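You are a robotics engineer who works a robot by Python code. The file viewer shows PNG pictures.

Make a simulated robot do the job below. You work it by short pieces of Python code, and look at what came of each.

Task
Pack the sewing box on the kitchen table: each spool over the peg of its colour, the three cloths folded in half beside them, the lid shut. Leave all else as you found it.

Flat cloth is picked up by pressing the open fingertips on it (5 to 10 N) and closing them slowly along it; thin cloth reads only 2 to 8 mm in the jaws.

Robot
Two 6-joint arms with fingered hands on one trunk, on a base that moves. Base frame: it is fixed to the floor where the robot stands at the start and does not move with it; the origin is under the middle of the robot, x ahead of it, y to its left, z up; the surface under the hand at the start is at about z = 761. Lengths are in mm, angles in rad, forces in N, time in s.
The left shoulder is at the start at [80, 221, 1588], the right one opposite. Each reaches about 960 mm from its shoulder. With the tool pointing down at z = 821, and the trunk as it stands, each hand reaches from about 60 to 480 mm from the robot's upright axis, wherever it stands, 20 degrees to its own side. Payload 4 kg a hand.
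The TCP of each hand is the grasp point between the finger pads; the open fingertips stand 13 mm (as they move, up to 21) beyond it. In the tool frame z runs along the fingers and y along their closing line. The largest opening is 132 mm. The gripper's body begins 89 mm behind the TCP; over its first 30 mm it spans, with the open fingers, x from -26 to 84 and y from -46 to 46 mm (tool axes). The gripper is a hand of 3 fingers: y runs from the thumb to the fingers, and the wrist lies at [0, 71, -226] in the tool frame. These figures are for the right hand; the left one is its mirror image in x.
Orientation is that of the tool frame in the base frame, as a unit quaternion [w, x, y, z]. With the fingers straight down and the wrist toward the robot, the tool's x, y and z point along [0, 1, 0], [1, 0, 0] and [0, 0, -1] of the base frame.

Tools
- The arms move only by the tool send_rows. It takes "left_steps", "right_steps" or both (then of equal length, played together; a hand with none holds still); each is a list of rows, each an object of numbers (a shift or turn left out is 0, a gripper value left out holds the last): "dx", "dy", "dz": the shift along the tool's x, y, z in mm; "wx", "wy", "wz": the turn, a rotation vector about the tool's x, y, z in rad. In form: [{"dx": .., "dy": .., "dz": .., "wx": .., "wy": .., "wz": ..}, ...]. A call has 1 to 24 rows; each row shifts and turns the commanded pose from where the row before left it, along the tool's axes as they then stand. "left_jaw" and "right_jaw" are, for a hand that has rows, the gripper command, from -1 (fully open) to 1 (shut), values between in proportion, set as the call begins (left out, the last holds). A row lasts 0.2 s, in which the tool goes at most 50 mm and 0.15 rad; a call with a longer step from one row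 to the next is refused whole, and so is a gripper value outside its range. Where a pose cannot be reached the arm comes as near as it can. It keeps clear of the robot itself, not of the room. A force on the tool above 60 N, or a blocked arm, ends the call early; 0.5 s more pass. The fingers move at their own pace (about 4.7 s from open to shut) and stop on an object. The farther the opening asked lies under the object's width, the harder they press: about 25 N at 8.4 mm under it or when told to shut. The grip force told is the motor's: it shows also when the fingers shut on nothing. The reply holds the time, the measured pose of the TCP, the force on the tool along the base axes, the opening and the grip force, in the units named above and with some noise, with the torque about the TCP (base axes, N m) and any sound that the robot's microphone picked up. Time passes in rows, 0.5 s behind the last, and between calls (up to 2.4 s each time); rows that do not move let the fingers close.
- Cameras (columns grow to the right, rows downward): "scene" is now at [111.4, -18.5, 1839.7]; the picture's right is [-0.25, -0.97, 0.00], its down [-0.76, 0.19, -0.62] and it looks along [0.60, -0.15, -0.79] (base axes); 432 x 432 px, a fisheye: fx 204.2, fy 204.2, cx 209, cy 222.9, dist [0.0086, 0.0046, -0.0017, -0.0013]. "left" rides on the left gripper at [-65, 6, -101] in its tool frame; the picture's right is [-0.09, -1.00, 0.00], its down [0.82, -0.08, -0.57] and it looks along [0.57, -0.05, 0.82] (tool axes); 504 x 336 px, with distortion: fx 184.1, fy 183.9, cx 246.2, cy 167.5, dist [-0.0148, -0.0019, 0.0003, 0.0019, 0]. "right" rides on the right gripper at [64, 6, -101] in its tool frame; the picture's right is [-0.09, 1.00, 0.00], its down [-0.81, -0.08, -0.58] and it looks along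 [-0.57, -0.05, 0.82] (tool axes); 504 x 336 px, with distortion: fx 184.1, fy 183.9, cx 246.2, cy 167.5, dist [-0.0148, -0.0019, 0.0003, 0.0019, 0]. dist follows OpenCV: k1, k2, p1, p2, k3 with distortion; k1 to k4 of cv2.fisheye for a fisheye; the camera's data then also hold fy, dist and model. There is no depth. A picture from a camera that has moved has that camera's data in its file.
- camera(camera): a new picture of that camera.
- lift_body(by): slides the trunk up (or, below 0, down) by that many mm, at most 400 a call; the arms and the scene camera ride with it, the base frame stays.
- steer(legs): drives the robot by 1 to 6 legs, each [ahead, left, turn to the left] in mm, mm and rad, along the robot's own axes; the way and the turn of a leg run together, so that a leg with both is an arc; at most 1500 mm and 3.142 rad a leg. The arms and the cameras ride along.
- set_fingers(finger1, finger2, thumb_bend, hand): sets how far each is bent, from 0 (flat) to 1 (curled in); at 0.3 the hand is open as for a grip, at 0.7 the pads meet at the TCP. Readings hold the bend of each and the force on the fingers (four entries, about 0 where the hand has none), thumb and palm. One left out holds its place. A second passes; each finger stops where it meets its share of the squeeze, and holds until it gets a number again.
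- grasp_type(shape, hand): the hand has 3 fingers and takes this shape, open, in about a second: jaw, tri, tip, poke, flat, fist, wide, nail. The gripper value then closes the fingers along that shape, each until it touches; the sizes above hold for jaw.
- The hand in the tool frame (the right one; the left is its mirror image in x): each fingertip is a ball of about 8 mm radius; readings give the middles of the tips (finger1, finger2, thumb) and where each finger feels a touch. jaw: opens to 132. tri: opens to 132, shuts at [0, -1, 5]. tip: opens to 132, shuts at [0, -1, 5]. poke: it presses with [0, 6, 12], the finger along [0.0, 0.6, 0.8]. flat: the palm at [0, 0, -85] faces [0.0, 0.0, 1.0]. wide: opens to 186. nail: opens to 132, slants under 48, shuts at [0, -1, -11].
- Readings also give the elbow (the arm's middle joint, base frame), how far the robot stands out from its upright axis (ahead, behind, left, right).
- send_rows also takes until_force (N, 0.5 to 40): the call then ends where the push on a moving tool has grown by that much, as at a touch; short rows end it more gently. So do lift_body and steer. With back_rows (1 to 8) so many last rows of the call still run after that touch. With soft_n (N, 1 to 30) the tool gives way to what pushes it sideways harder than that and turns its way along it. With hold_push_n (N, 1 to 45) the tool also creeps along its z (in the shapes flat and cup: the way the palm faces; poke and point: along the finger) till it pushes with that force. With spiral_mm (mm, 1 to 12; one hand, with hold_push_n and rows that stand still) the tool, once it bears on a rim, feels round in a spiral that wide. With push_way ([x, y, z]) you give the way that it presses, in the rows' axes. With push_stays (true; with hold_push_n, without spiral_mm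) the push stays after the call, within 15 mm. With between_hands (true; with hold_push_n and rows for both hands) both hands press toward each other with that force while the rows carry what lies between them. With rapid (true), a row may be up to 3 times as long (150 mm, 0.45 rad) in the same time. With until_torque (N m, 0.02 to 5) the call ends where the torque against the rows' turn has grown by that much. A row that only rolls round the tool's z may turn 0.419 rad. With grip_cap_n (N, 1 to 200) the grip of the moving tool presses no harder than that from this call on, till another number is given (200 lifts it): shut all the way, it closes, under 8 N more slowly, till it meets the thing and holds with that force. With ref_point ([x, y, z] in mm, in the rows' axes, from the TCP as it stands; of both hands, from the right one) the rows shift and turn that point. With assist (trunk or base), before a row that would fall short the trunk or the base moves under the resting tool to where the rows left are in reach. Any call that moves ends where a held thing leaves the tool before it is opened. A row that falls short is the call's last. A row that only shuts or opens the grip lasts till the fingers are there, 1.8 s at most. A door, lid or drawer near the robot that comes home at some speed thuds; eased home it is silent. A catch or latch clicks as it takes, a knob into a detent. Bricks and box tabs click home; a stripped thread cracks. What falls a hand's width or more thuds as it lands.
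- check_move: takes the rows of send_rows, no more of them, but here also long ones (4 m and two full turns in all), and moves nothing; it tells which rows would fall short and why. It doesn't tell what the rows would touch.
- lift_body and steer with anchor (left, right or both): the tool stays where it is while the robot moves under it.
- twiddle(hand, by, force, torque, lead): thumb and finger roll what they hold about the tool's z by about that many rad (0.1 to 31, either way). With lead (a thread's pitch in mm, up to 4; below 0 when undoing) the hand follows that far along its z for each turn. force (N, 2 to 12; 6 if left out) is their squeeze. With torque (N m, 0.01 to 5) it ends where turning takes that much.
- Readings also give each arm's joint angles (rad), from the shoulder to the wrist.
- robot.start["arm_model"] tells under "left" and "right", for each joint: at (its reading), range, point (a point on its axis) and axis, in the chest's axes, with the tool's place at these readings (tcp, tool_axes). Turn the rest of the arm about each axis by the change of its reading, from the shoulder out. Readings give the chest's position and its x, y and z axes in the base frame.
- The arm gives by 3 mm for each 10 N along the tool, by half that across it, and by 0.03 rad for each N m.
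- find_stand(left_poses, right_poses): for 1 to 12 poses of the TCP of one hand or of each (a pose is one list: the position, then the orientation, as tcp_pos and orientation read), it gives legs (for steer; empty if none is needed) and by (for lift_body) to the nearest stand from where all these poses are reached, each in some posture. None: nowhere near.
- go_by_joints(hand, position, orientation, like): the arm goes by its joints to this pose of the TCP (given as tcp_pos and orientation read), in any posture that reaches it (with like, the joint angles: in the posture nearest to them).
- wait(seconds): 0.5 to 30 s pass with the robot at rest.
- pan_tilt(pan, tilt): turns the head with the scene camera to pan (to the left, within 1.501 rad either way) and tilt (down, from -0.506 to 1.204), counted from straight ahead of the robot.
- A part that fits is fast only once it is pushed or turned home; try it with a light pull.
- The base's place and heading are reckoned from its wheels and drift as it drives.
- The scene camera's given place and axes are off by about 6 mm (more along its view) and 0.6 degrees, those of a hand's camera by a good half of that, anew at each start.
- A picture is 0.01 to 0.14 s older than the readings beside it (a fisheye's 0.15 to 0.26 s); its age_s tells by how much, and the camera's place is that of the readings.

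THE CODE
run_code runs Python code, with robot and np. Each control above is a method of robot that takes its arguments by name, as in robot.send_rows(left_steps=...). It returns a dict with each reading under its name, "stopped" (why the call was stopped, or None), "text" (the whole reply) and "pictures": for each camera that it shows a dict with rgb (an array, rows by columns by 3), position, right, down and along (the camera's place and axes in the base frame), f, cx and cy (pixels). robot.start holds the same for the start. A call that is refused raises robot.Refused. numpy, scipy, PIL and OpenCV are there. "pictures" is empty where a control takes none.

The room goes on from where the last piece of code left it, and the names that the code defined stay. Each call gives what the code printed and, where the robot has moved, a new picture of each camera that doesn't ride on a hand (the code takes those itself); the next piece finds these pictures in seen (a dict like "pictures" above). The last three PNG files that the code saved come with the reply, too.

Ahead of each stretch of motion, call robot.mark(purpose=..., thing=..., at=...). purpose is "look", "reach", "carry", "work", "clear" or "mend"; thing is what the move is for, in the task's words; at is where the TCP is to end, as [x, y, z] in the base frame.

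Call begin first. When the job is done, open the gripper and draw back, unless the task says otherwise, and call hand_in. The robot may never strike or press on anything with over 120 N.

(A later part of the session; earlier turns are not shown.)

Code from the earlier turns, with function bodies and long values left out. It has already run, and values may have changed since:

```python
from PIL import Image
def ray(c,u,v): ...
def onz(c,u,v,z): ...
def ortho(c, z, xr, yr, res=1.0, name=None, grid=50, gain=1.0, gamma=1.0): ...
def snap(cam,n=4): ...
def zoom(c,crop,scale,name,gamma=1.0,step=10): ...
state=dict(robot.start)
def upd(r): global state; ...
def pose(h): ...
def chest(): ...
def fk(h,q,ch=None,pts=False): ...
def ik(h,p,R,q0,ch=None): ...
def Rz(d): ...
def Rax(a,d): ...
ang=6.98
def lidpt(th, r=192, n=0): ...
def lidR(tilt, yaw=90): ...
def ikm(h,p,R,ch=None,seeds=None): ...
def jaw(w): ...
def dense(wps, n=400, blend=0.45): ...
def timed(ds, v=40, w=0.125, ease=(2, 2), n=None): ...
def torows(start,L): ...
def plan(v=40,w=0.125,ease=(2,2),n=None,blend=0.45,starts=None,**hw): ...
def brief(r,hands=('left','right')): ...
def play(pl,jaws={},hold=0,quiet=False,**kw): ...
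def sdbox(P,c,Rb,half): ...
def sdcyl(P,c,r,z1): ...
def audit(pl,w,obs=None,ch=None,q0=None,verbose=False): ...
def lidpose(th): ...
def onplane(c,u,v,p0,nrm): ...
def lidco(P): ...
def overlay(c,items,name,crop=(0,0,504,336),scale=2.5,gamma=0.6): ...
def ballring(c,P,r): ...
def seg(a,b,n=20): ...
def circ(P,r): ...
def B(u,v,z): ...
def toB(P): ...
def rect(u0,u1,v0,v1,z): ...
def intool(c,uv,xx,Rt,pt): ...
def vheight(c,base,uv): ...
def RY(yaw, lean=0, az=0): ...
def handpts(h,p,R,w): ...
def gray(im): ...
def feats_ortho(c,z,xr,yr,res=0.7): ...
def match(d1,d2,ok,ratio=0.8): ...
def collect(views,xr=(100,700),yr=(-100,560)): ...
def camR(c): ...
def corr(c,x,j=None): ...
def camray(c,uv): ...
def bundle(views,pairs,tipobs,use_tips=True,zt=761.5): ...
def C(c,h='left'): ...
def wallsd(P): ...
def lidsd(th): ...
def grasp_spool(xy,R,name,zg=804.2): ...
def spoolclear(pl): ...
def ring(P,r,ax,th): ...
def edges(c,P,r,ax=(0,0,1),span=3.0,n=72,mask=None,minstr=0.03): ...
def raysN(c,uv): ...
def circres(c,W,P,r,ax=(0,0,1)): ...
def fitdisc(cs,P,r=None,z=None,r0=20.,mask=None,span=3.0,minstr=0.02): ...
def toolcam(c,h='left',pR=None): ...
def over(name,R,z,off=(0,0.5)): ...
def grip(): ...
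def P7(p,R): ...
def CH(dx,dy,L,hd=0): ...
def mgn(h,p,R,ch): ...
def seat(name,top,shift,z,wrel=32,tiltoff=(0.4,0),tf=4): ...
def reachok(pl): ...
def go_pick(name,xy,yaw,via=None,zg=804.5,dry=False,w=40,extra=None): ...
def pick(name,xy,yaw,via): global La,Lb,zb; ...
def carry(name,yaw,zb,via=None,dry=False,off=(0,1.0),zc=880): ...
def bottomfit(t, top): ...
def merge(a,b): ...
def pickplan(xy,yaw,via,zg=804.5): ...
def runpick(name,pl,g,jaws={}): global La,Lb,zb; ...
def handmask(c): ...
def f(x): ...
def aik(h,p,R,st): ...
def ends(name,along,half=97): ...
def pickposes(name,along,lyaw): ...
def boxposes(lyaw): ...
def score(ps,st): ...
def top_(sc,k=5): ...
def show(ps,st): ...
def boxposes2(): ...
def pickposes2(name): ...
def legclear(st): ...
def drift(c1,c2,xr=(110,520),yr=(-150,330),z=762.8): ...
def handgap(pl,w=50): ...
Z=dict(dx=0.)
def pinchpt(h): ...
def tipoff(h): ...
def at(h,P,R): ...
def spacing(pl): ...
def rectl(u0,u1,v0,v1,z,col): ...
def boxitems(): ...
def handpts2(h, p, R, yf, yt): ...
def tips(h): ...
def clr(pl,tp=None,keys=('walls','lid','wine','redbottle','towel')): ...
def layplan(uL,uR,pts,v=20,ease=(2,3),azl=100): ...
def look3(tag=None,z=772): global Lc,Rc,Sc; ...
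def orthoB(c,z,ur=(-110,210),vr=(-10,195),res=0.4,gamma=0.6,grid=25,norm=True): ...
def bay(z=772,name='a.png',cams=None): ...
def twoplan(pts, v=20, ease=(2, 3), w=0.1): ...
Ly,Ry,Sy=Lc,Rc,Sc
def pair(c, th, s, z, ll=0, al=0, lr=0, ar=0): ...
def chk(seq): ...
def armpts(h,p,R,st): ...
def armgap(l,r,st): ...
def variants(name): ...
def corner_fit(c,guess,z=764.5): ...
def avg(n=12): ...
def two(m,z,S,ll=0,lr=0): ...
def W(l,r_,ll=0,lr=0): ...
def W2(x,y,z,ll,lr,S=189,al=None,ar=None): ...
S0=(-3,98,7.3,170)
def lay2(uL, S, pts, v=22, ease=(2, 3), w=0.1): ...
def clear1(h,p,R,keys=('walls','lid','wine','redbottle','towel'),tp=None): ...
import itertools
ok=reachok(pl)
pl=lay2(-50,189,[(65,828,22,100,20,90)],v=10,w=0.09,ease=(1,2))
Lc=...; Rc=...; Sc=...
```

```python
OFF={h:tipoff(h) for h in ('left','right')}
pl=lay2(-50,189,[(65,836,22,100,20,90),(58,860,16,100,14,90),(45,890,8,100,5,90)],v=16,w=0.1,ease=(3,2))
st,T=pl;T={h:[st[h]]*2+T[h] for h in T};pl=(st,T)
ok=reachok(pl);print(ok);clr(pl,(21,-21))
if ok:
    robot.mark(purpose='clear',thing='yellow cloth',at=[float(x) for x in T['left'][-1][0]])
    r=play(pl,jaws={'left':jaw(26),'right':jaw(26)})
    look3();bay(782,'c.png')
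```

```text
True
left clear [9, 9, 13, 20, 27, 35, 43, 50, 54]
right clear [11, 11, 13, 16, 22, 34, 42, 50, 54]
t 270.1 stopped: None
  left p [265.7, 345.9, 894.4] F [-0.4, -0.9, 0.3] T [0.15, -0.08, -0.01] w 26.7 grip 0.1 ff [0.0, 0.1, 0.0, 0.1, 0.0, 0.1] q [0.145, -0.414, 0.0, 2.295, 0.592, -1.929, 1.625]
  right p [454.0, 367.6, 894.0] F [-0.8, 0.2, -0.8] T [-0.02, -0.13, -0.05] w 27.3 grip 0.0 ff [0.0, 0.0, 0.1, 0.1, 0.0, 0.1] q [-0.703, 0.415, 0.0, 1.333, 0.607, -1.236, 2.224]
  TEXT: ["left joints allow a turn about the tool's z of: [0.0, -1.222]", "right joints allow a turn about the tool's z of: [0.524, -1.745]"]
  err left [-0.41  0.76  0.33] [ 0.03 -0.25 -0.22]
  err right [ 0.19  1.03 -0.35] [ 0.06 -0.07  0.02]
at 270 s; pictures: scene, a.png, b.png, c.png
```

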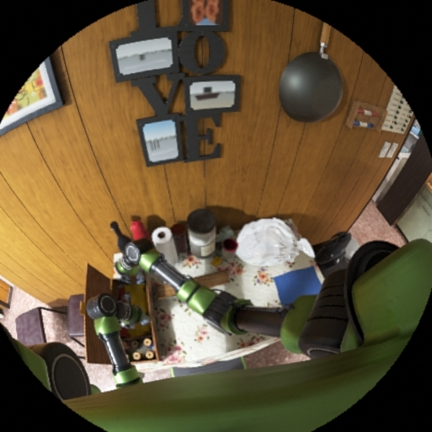

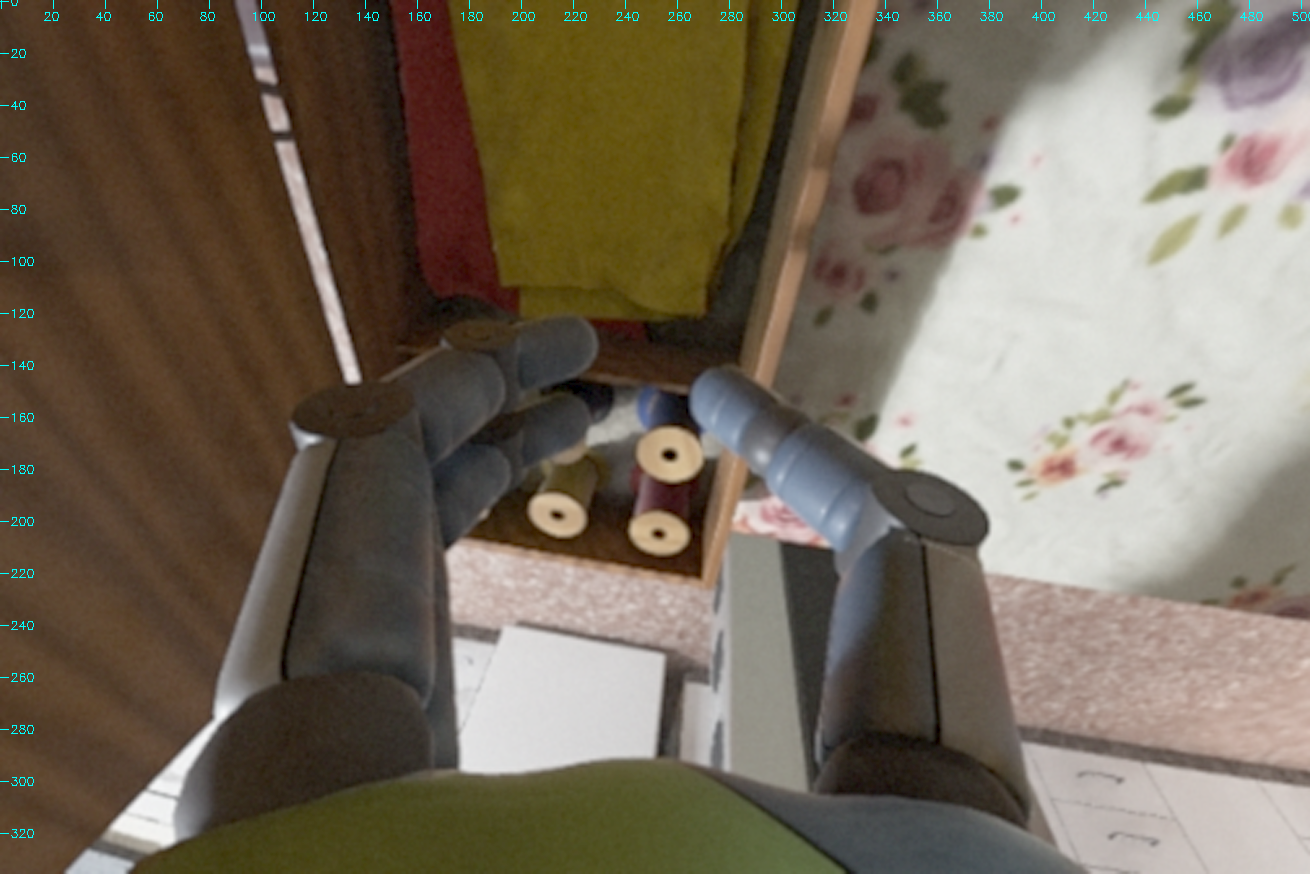

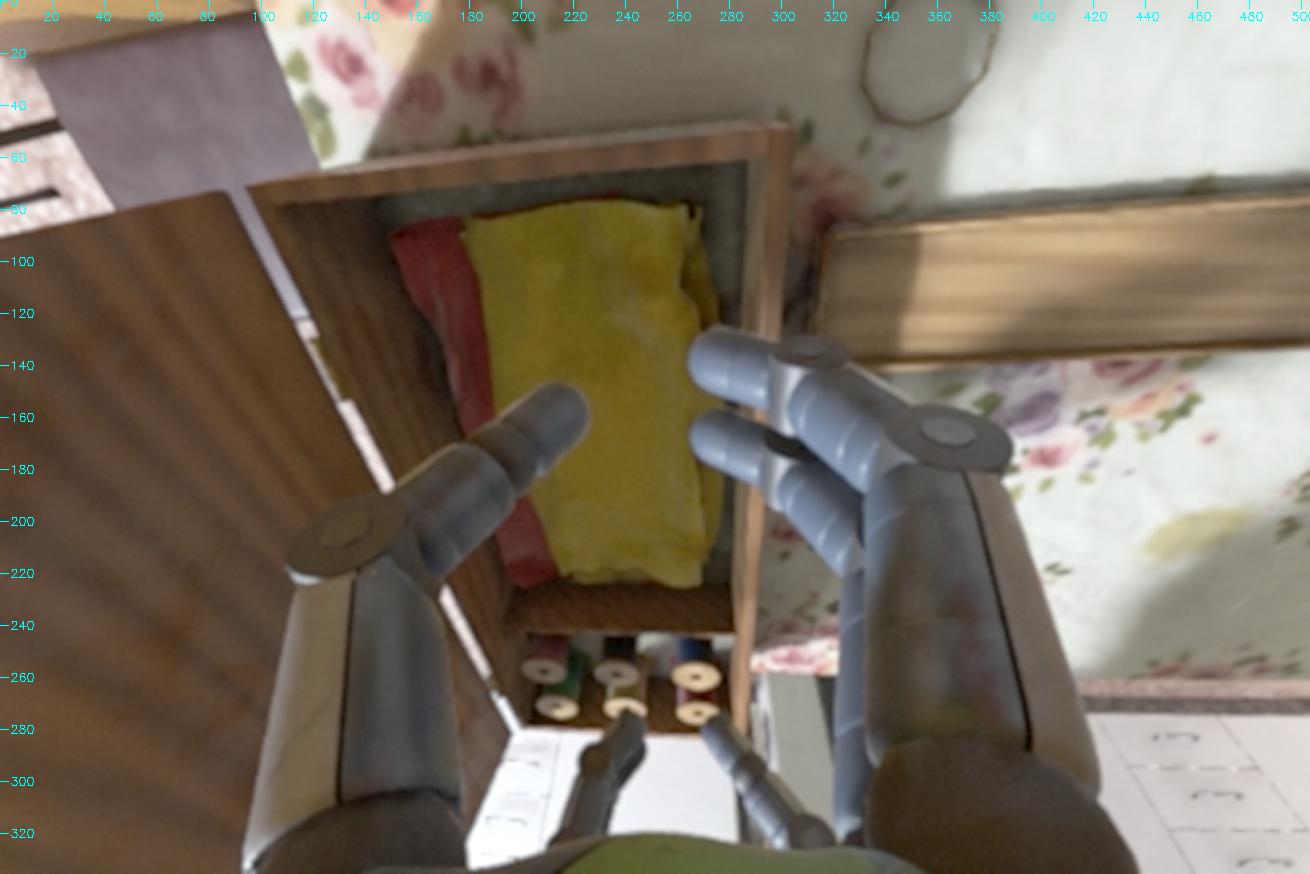

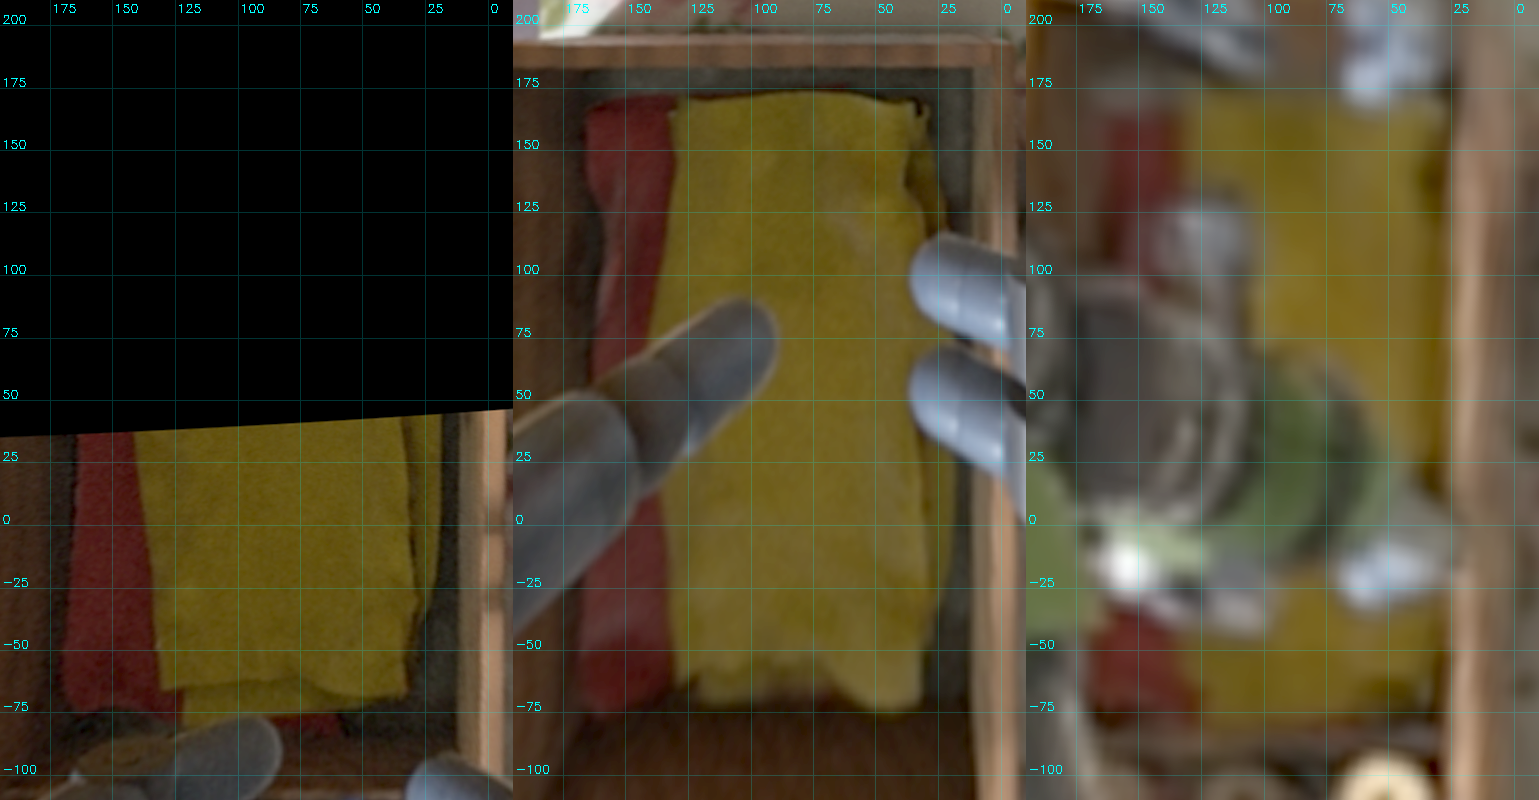

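```python
a,b,d=ends('blue','y',102);print(a,b,d)
res=[]
for dx,dy,hd in itertools.product((-60,-30,0,30),range(-150,101,25),range(-35,8,3)):
    st=(dx,dy,hd,170)
    ms=[min(aik('left',np.r_[a,z],RY(d+90),st)[0],aik('right',np.r_[b,z],RY(d-90),st)[0]) for z in (776,830)]
    if min(ms)>0.1: res.append((round(float(min(ms)),2),st,round(np.hypot(dx,dy-98)+abs(hd-7)*5)))
res.sort(key=lambda x:-x[0]*1000+x[2]*0.3)
for x in res[:14]:
    st=x[1];print(x,[(round(float(m[0]),2),m[1].round().tolist()) for m in (aik('left',np.r_[a,776],RY(d+90),st),aik('right',np.r_[b,776],RY(d-90),st))])
Image.fromarray(ortho(Sc,763,(100,750),(-900,-150),0.8,gamma=0.7)).save('a.png')
```

```text
[ 326.51 -301.65] [ 344.49 -504.85] -84.94072691736264
(0.3, (30, 75, -29, 170), 218) [(0.3, [258.0, 65.0]), (0.84, [184.0, -264.0])]
(0.3, (30, 75, -32, 170), 233) [(0.39, [253.0, 83.0]), (0.86, [196.0, -260.0])]
(0.29, (30, 50, -23, 170), 207) [(0.3, [246.0, 54.0]), (0.81, [145.0, -257.0])]
(0.29, (30, 100, -35, 170), 240) [(0.29, [270.0, 79.0]), (0.82, [228.0, -265.0])]
(0.28, (0, 75, -32, 170), 218) [(0.3, [272.0, 84.0]), (0.85, [218.0, -260.0])]
(0.28, (30, 50, -26, 170), 222) [(0.39, [242.0, 71.0]), (0.83, [155.0, -256.0])]
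(0.28, (30, 75, -35, 170), 248) [(0.43, [247.0, 100.0]), (0.88, [209.0, -255.0])]
(0.26, (30, 25, -17, 170), 199) [(0.31, [233.0, 44.0]), (0.79, [111.0, -244.0])]
(0.27, (0, 75, -35, 170), 233) [(0.4, [264.0, 102.0]), (0.82, [231.0, -253.0])]
(0.26, (0, 50, -26, 170), 213) [(0.3, [261.0, 69.0]), (0.87, [176.0, -259.0])]
(0.26, (30, 50, -29, 170), 237) [(0.41, [237.0, 88.0]), (0.85, [166.0, -253.0])]
(0.24, (30, 0, -8, 170), 177) [(0.24, [222.0, 19.0]), (0.76, [80.0, -222.0])]
(0.25, (30, 25, -20, 170), 214) [(0.4, [230.0, 61.0]), (0.81, [119.0, -245.0])]
(0.26, (-30, 75, -35, 170), 248) [(0.3, [284.0, 103.0]), (0.66, [256.0, -251.0])]
at 270 s; pictures: a.png
```

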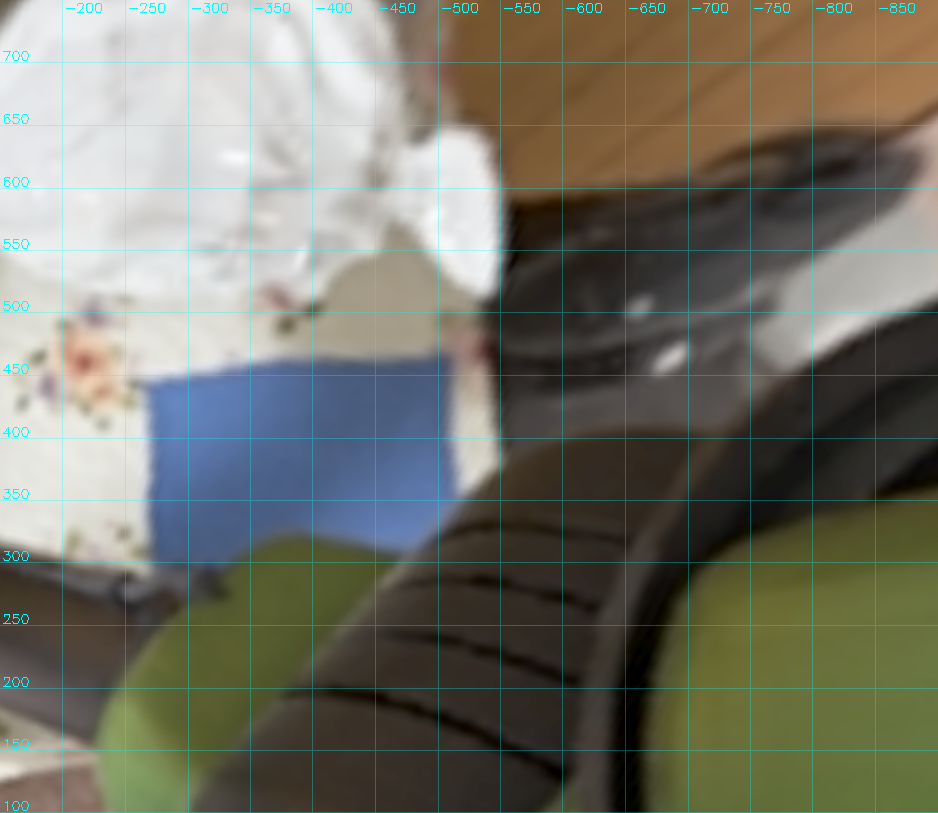

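```python
zoom(Ry,(180,225,320,335),7,'a.png',0.8,10);zoom(Ly,(160,140,320,300),6,'b.png',0.8,10);zoom(Lc,(255,190,400,300),7,'c.png',0.8,10)
print(Ry['position'],Ly['position'],Lc['position'])
```

```text
[436.71 101.63 970.07] [254.31  82.   975.63] [331.28 343.74 998.63]
at 270 s; pictures: a.png, b.png, c.png
```

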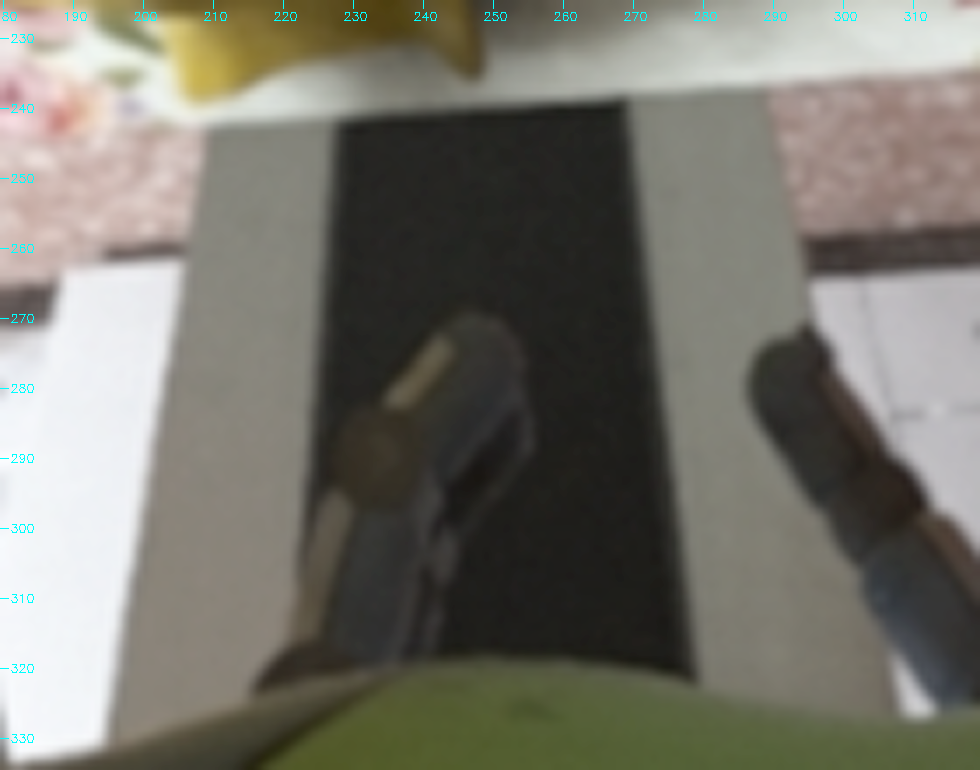

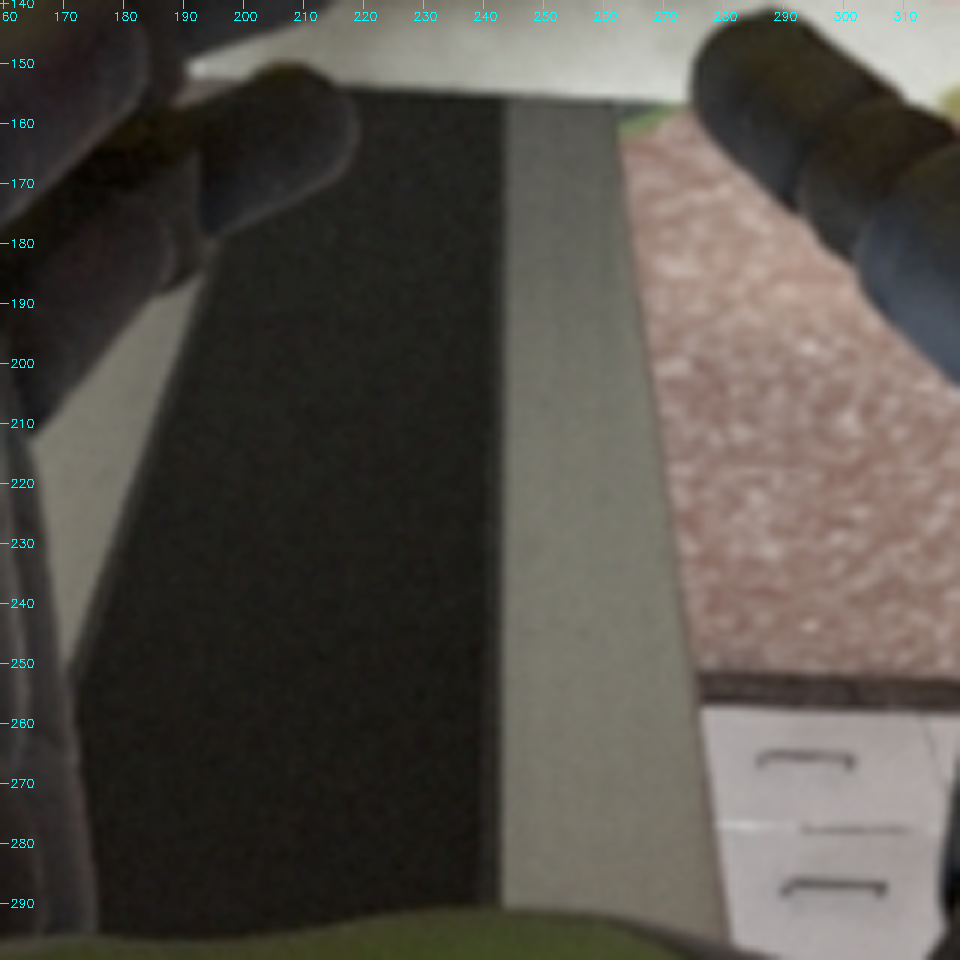

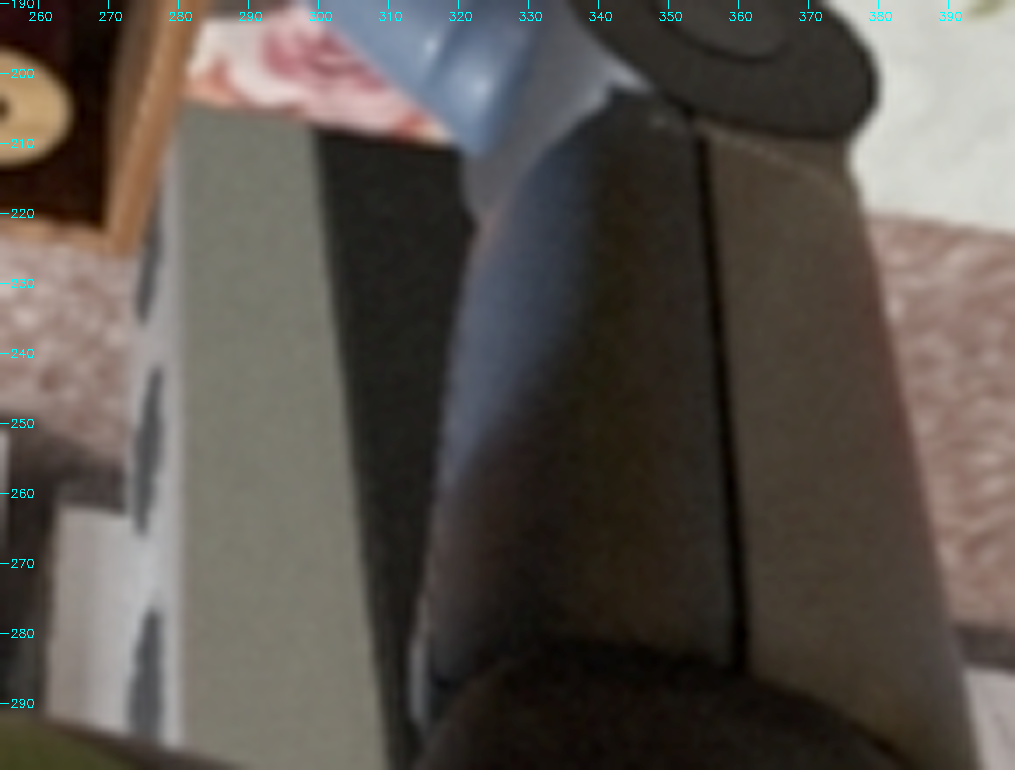

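```python
def vint(o1,o2):
    (c1_,uv1),(c2_,uv2)=o1,o2
    w1=ray(c1_,*uv1)[:2];w2=ray(c2_,*uv2)[:2]
    t=np.linalg.solve(np.c_[w1,-w2],c2_['position'][:2]-c1_['position'][:2]);return c1_['position'][:2]+t[0]*w1
for n,o1,o2 in (('left edge',(Ry,(201,295)),(Lc,(280,270))),('strip left',(Ry,(223,295)),(Lc,(307,270)))):
    P=vint(o1,o2);print(n,P,(Rz(-7.1)@np.r_[P-[0,98],0]).round())
def tonow(st):
    x,y,hd=state['robot x, y, heading'];H=Rz(np.degrees(hd))@Rz(st[2]).T
    return lambda p,R:(H@(np.array(p,float)-[st[0],st[1],0])+[x,y,0],H@R)
def chkpl(wl,wr,n=22):
    pl_=plan(left=wl,right=wr,n=n,ease=(0,0));return reachok(pl_)
for st in ((0,25,-20,170),(10,25,-17,170),(10,0,-14,170),(20,0,-11,170),(20,-25,-8,170)):
    f=tonow(st)
    wl=[(np.array([250,180,895.]),RY(80)),f(np.r_[a,840],RY(d+90)),f(np.r_[a,776],RY(d+90))]
    wr=[(np.array([410,120,895.]),RY(-100)),f(np.r_[b,840],RY(d-90)),f(np.r_[b,776],RY(d-90))]
    print(st,[round(float(aik(h,np.r_[p,z],RY(y),st)[0]),2) for z in (776,840,895) for h,p,y in (('left',a,d+90),('right',b,d-90))],wl[1][0].round(),wr[1][0].round())
    print(chkpl(wl,wr))
```

```text
left edge [-87.92 209.26] [-73. 121.   0.]
strip left [-68.49 152.15] [-61.  62.   0.]
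(0, 25, -20, 170) [0.3, 0.85, 0.22, 0.69, 0.09, 0.56] [437. -43. 840.] [ 546. -215.  840.]
True
(10, 25, -17, 170) [0.24, 0.82, 0.23, 0.67, 0.1, 0.53] [420. -70. 840.] [ 520. -248.  840.]
True
(10, 0, -14, 170) [0.33, 0.82, 0.19, 0.67, 0.07, 0.53] [401. -69. 840.] [ 492. -251.  840.]
True
(20, 0, -11, 170) [0.29, 0.79, 0.21, 0.64, 0.08, 0.5] [382. -93. 840.] [ 463. -280.  840.]
True
(20, -25, -8, 170) [0.35, 0.8, 0.17, 0.65, 0.04, 0.51] [365. -88. 840.] [ 436. -280.  840.]
True
at 270 s; pictures: scene
```

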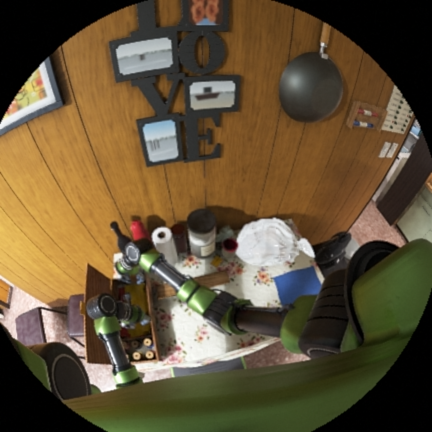

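```python
SB=(20,0,-11,170);f=tonow(SB)
cB=(a+b)/2;cE=f(np.r_[cB+[-18,18],0],np.eye(3))[0][:2];x_,y_,h_=state['robot x, y, heading'];thE=d+np.degrees(h_)-SB[2];print(cE,thE)
c0=(pose('left')[0]+pose('right')[0])[:2]/2
ws=[pair(c0+[-12,-120],ang-4,194,897),pair((c0+cE)/2+[-28,-10],(ang+thE)/2+6,200,890),pair(cE+[-12,110],thE+14,204,880),pair(cE,thE,204,872)]
pl=plan(left=[w[0] for w in ws],right=[w[1] for w in ws],v=44,w=0.135,ease=(2,2))
ok=reachok(pl);print(ok,len(pl[1]['left']),handgap(pl,38));clr(pl,(27,-27),keys=('walls','lid','bag','jar','towel','redbottle'))
print([round(armgap(l,r_,S0)) for l,r_ in zip(pl[1]['left'],pl[1]['right'])]);print(pl[1]['left'][-1][0],pl[1]['right'][-1][0])
```

```text
[ 400.11 -174.82] -66.66416291920119
True 17 [68, 70, 72, 72, 71, 71, 73, 74, 75, 75, 76, 78, 80, 82, 82, 83, 84]
left clear [51, 55, 56, 62, 77, 94, 111, 130, 151, 174, 199, 174, 148, 124, 105, 89, 77]
right clear [51, 56, 57, 54, 64, 88, 84, 81, 92, 76, 46, 26, 1, -11, -5, -7, -7]
[63, 65, 67, 67, 66, 66, 68, 69, 70, 70, 71, 73, 75, 77, 78, 78, 79]
[359.7  -81.16 872.  ] [ 440.51 -268.47  872.  ]
at 270 s; pictures: scene
```

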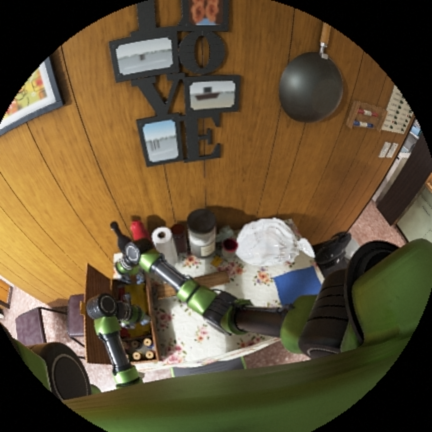

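```python
cE2=cE+[-30,8]
ws=[pair(c0+[-14,-120],ang-4,194,897),pair((c0+cE2)/2+[-30,-10],(ang+thE)/2+4,200,890),pair(cE2+[-12,110],thE+10,204,884),pair(cE2,thE,204,880)]
pl=plan(left=[w[0] for w in ws],right=[w[1] for w in ws],v=44,w=0.135,ease=(2,2))
ok=reachok(pl);print(ok,len(pl[1]['left']));clr(pl,(27,-27),keys=('walls','lid','bag','jar','towel','redbottle'))
print(pl[1]['left'][-1][0],pl[1]['right'][-1][0])
```

```text
True 17
left clear [51, 55, 56, 61, 75, 90, 105, 122, 142, 164, 187, 198, 174, 152, 134, 117, 106]
right clear [51, 56, 57, 57, 68, 94, 97, 97, 110, 95, 72, 59, 24, 15, 18, 21, 23]
[329.7  -73.16 880.  ] [ 410.51 -260.47  880.  ]
at 270 s; pictures: scene
```

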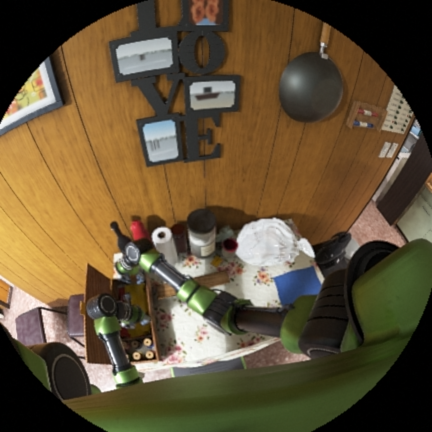

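```python
Rbox,Lbox=Rc,Lc
robot.mark(purpose='reach',thing='blue cloth',at=[326,-302,776])
r=play(pl,jaws={'left':jaw(38),'right':jaw(38)})
Sbox=snap('scene',8);Lmid=C(snap('left',3));Rmid=C(snap('right',3),'right');home=list(state['robot x, y, heading'])
overlay(Sbox,rectl(-90,188,9,177,769,(255,0,255)),'c.png',(90,260,190,380),8,0.6)
if not r['stopped']:
    r=upd(robot.steer(legs=[[26,-97.5,-0.319]]));brief(r);print(state['robot x, y, heading'])
    Lc=C(snap('left',4));Rc=C(snap('right',4),'right');Sc=snap('scene',6)
    zoom(Lc,(0,0,504,336),2.6,'a.png',0.7,20);zoom(Rc,(0,0,504,336),2.6,'b.png',0.7,20)
```

```text
t 274.8 stopped: None
  left p [330.4, -73.7, 880.1] F [0.0, -0.6, 0.5] T [0.1, -0.02, -0.01] w 38.1 grip 0.0 ff [0.0, 0.1, 0.1, 0.0, 0.1, 0.1] q [-0.948, 0.342, 0.0, 1.424, 0.703, -1.936, 1.436]
  right p [411.2, -261.4, 879.7] F [-0.2, 0.6, 0.1] T [-0.12, -0.03, -0.01] w 38.8 grip 0.1 ff [0.0, 0.0, 0.0, 0.0, 0.0, 0.0] q [0.756, -0.209, 0.0, 2.075, 0.59, -1.484, 2.162]
  TEXT: ["left joints allow a turn about the tool's z of: [0.0, -1.571]", "right joints allow a turn about the tool's z of: [0.698, -0.698]"]
  err left [ 0.7  -0.54  0.1 ] [ 0.1  -0.06  0.17]
  err right [ 0.69 -0.93 -0.3 ] [0.03 0.25 0.24]
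t 277.1 stopped: None
  left p [281.9, -266.0, 879.8] F [-0.5, -0.8, 0.5] T [0.13, -0.1, -0.01] w 38.1 grip 0.2 ff [0.0, 0.0, 0.0, 0.1, 0.1, 0.1] q [-0.946, 0.34, 0.0, 1.424, 0.705, -1.936, 1.435]
  right p [298.6, -469.5, 879.4] F [-0.4, 1.3, -0.4] T [-0.21, -0.05, -0.04] w 38.8 grip 0.1 ff [0.0, 0.0, 0.1, 0.1, 0.0, 0.0] q [0.754, -0.211, 0.0, 2.075, 0.588, -1.484, 2.162]
[23.1, -0.7, -0.203]
at 277 s; pictures: scene, c.png, a.png, b.png
```

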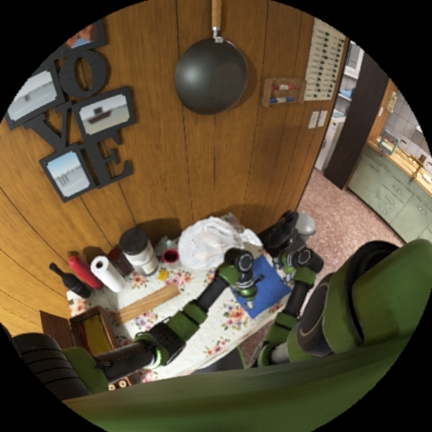

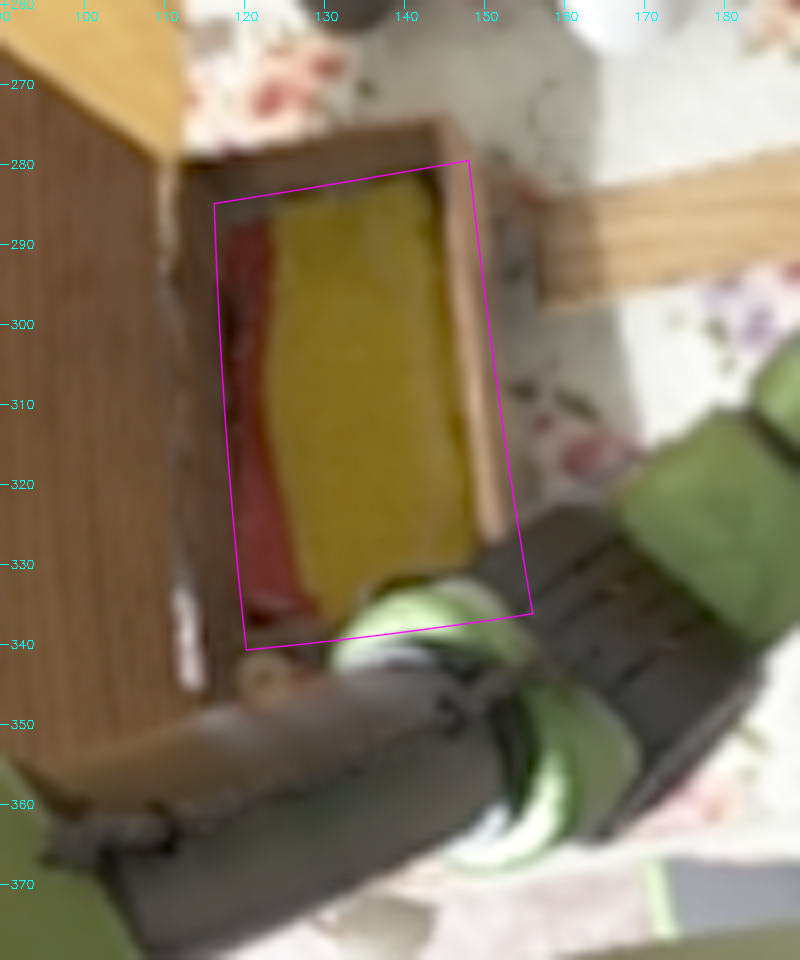

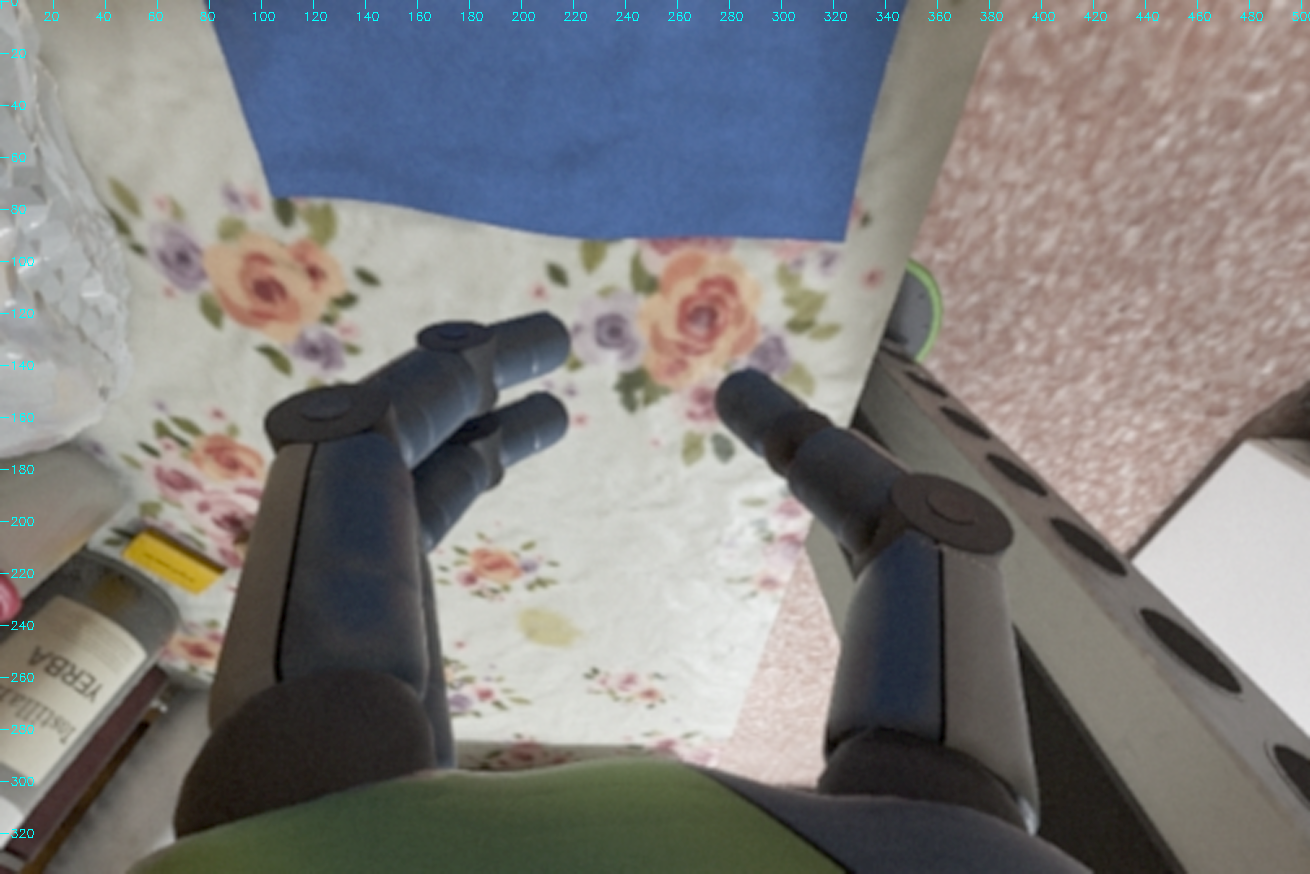

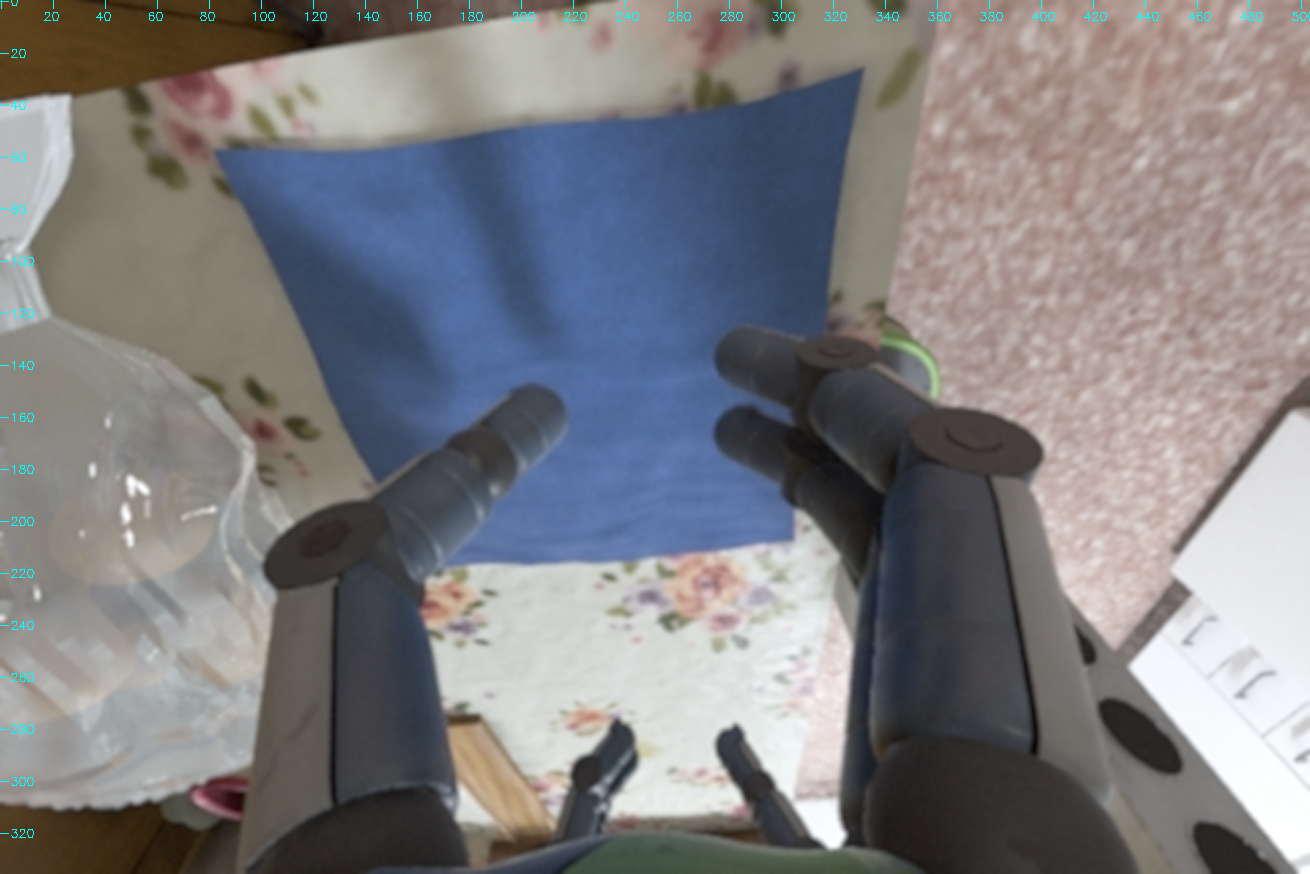

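```python
print([onz(Lc,*uv,764.5)[:2].round(1) for uv in ((104,75),(324.5,92))],[onz(Rc,*uv,764.5)[:2].round(1) for uv in ((82.5,57.5),(331,26),(304.5,207))])
ims=[ortho(c,764.5,(170,500),(-570,-240),0.5,gamma=0.7,grid=25) for c in (Lc,Rc)]
Image.fromarray(np.hstack(ims)).save('a.png')
def bluemask(c):
    im=ortho(c,764.5,(170,500),(-570,-240),0.5,grid=0).astype(float)
    return (im[...,2]-im[...,0])>0.25*im[...,2]+3
for c,ys in ((Lc,(-290,-300,-310,-320)),(Rc,(-490,-500,-510,-515))):
    M=bluemask(c)
    for y in ys:
        q=int((-240-y)/0.5);i=np.where(M[:,q])[0];xs=500-i*0.5
        print(y,xs.max(),xs.min(),(xs.max()+xs.min())/2,len(i)*0.5)
for c,x in ((Lc,325),(Rc,345)):
    M=bluemask(c);i=np.where(M[int((500-x)/0.5)])[0];print(x,-240-i.min()*.5,-240-i.max()*.5)
```

```text
[array([ 442.7, -271.7]), array([ 197.2, -295.4])] [array([ 464.8, -521.2]), array([ 218.8, -546. ]), array([ 198.8, -301.7])]
-290 444.5 233.0 338.75 212.0
-300 446.0 199.0 322.5 247.5
-310 447.0 200.5 323.75 247.0
-320 448.5 202.0 325.25 247.0
-490 461.0 216.5 338.75 245.0
-500 462.0 217.5 339.75 245.0
-510 464.5 218.0 341.25 247.0
-515 464.5 218.5 341.5 246.5
325 -275.5 -354.5
345 -281.5 -527.5
at 277 s; pictures: a.png
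```

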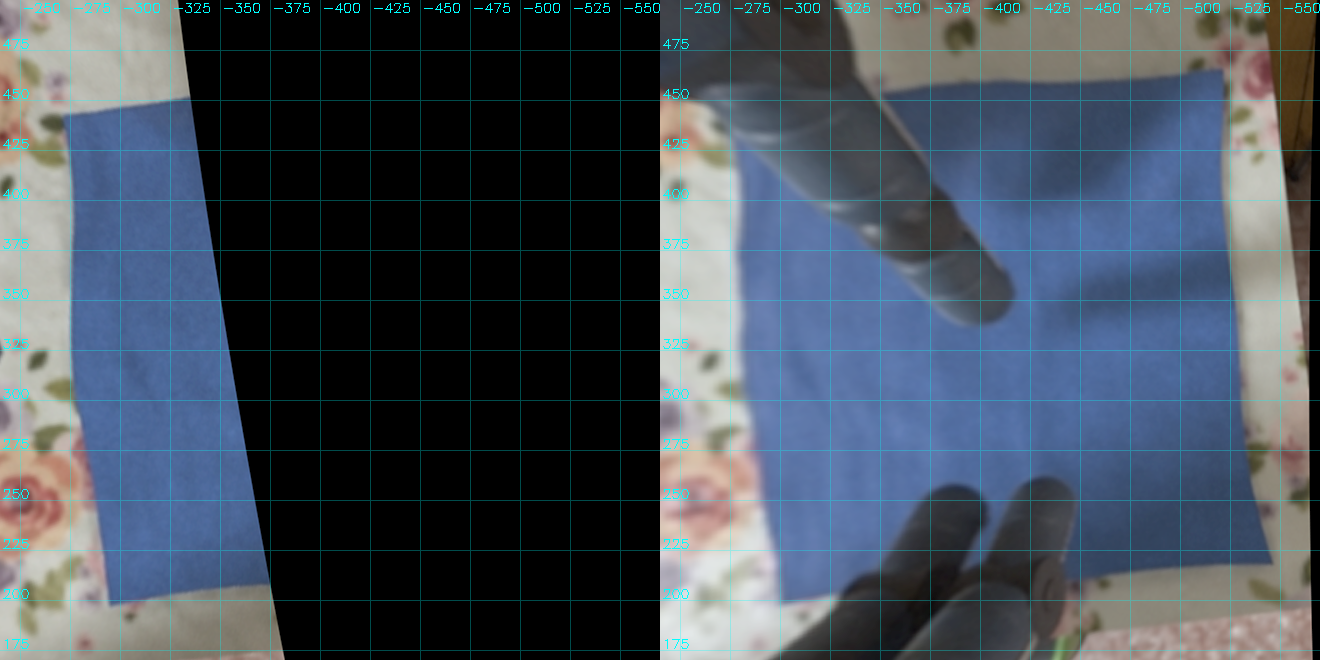

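```python
pa=np.array([323,-297.5]);pb=np.array([332.5,-506.]);d=np.degrees(np.arctan2(*(pb-pa)[::-1]));print(d)
pl=plan(left=[(np.r_[pa+[-5,4],815],RY(d+90)),(np.r_[pa,782],RY(d+90))],right=[(np.r_[pb+[-4,4],815],RY(d-90)),(np.r_[pb,782],RY(d-90))],v=28,ease=(1,3))
ok=reachok(pl);print(ok)
if ok:
    r=play(pl)
    rows=[dict(dz=2.)]+[Z]*5
    r=upd(robot.send_rows(left_steps=rows,right_steps=rows,hold_push_n=6.5));brief(r)
    Lc=C(snap('left',3));Rc=C(snap('right',3),'right')
    zoom(Lc,(0,0,504,336),2.6,'a.png',0.7,20);zoom(Rc,(0,0,504,336),2.6,'b.png',0.7,20)
```

```text
-87.39120525325053
True
t 278.9 stopped: None
  left p [323.4, -297.7, 782.2] F [-0.7, -0.1, 0.7] T [0.02, -0.13, 0.01] w 38.1 grip 0.1 ff [0.0, 0.0, 0.0, 0.0, 0.0, 0.0] q [-0.902, 0.539, 0.0, 0.827, 0.63, -1.67, 1.114]
  right p [332.4, -506.7, 781.7] F [-0.6, 0.9, 0.2] T [-0.16, -0.08, -0.02] w 38.8 grip 0.0 ff [0.0, 0.0, 0.0, 0.0, 0.0, 0.0] q [0.735, -0.099, 0.0, 1.686, 0.607, -1.216, 2.058]
  TEXT: ["left joints allow a turn about the tool's z of: [0.873, -1.745]", "right joints allow a turn about the tool's z of: [0.698, -1.222]"]
  err left [ 0.4 -0.2  0.2] [0.   0.   0.15]
  err right [-0.1 -0.7 -0.3] [ 0.24 -0.08 -0.18]
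t 280.3 stopped: None
  left p [323.8, -298.0, 775.3] F [0.0, -0.1, 6.9] T [0.11, -0.2, 0.0] w 38.8 grip 0.0 ff [0.1, 0.0, 0.0, 0.0, 0.0, 0.1] q [-0.904, 0.555, 0.0, 0.778, 0.625, -1.641, 1.093]
  right p [332.0, -506.1, 775.8] F [-1.8, 2.7, 7.7] T [-0.18, 0.08, -0.07] w 38.8 grip 0.1 ff [0.0, 0.1, 0.0, 0.0, 0.1, 0.1] q [0.733, -0.094, 0.0, 1.662, 0.606, -1.201, 2.053]
  TEXT: ["left joints allow a turn about the tool's z of: [0.524, -1.745]", "right joints allow a turn about the tool's z of: [0.698, -1.396]"]
at 280 s; pictures: scene, a.png, b.png
```

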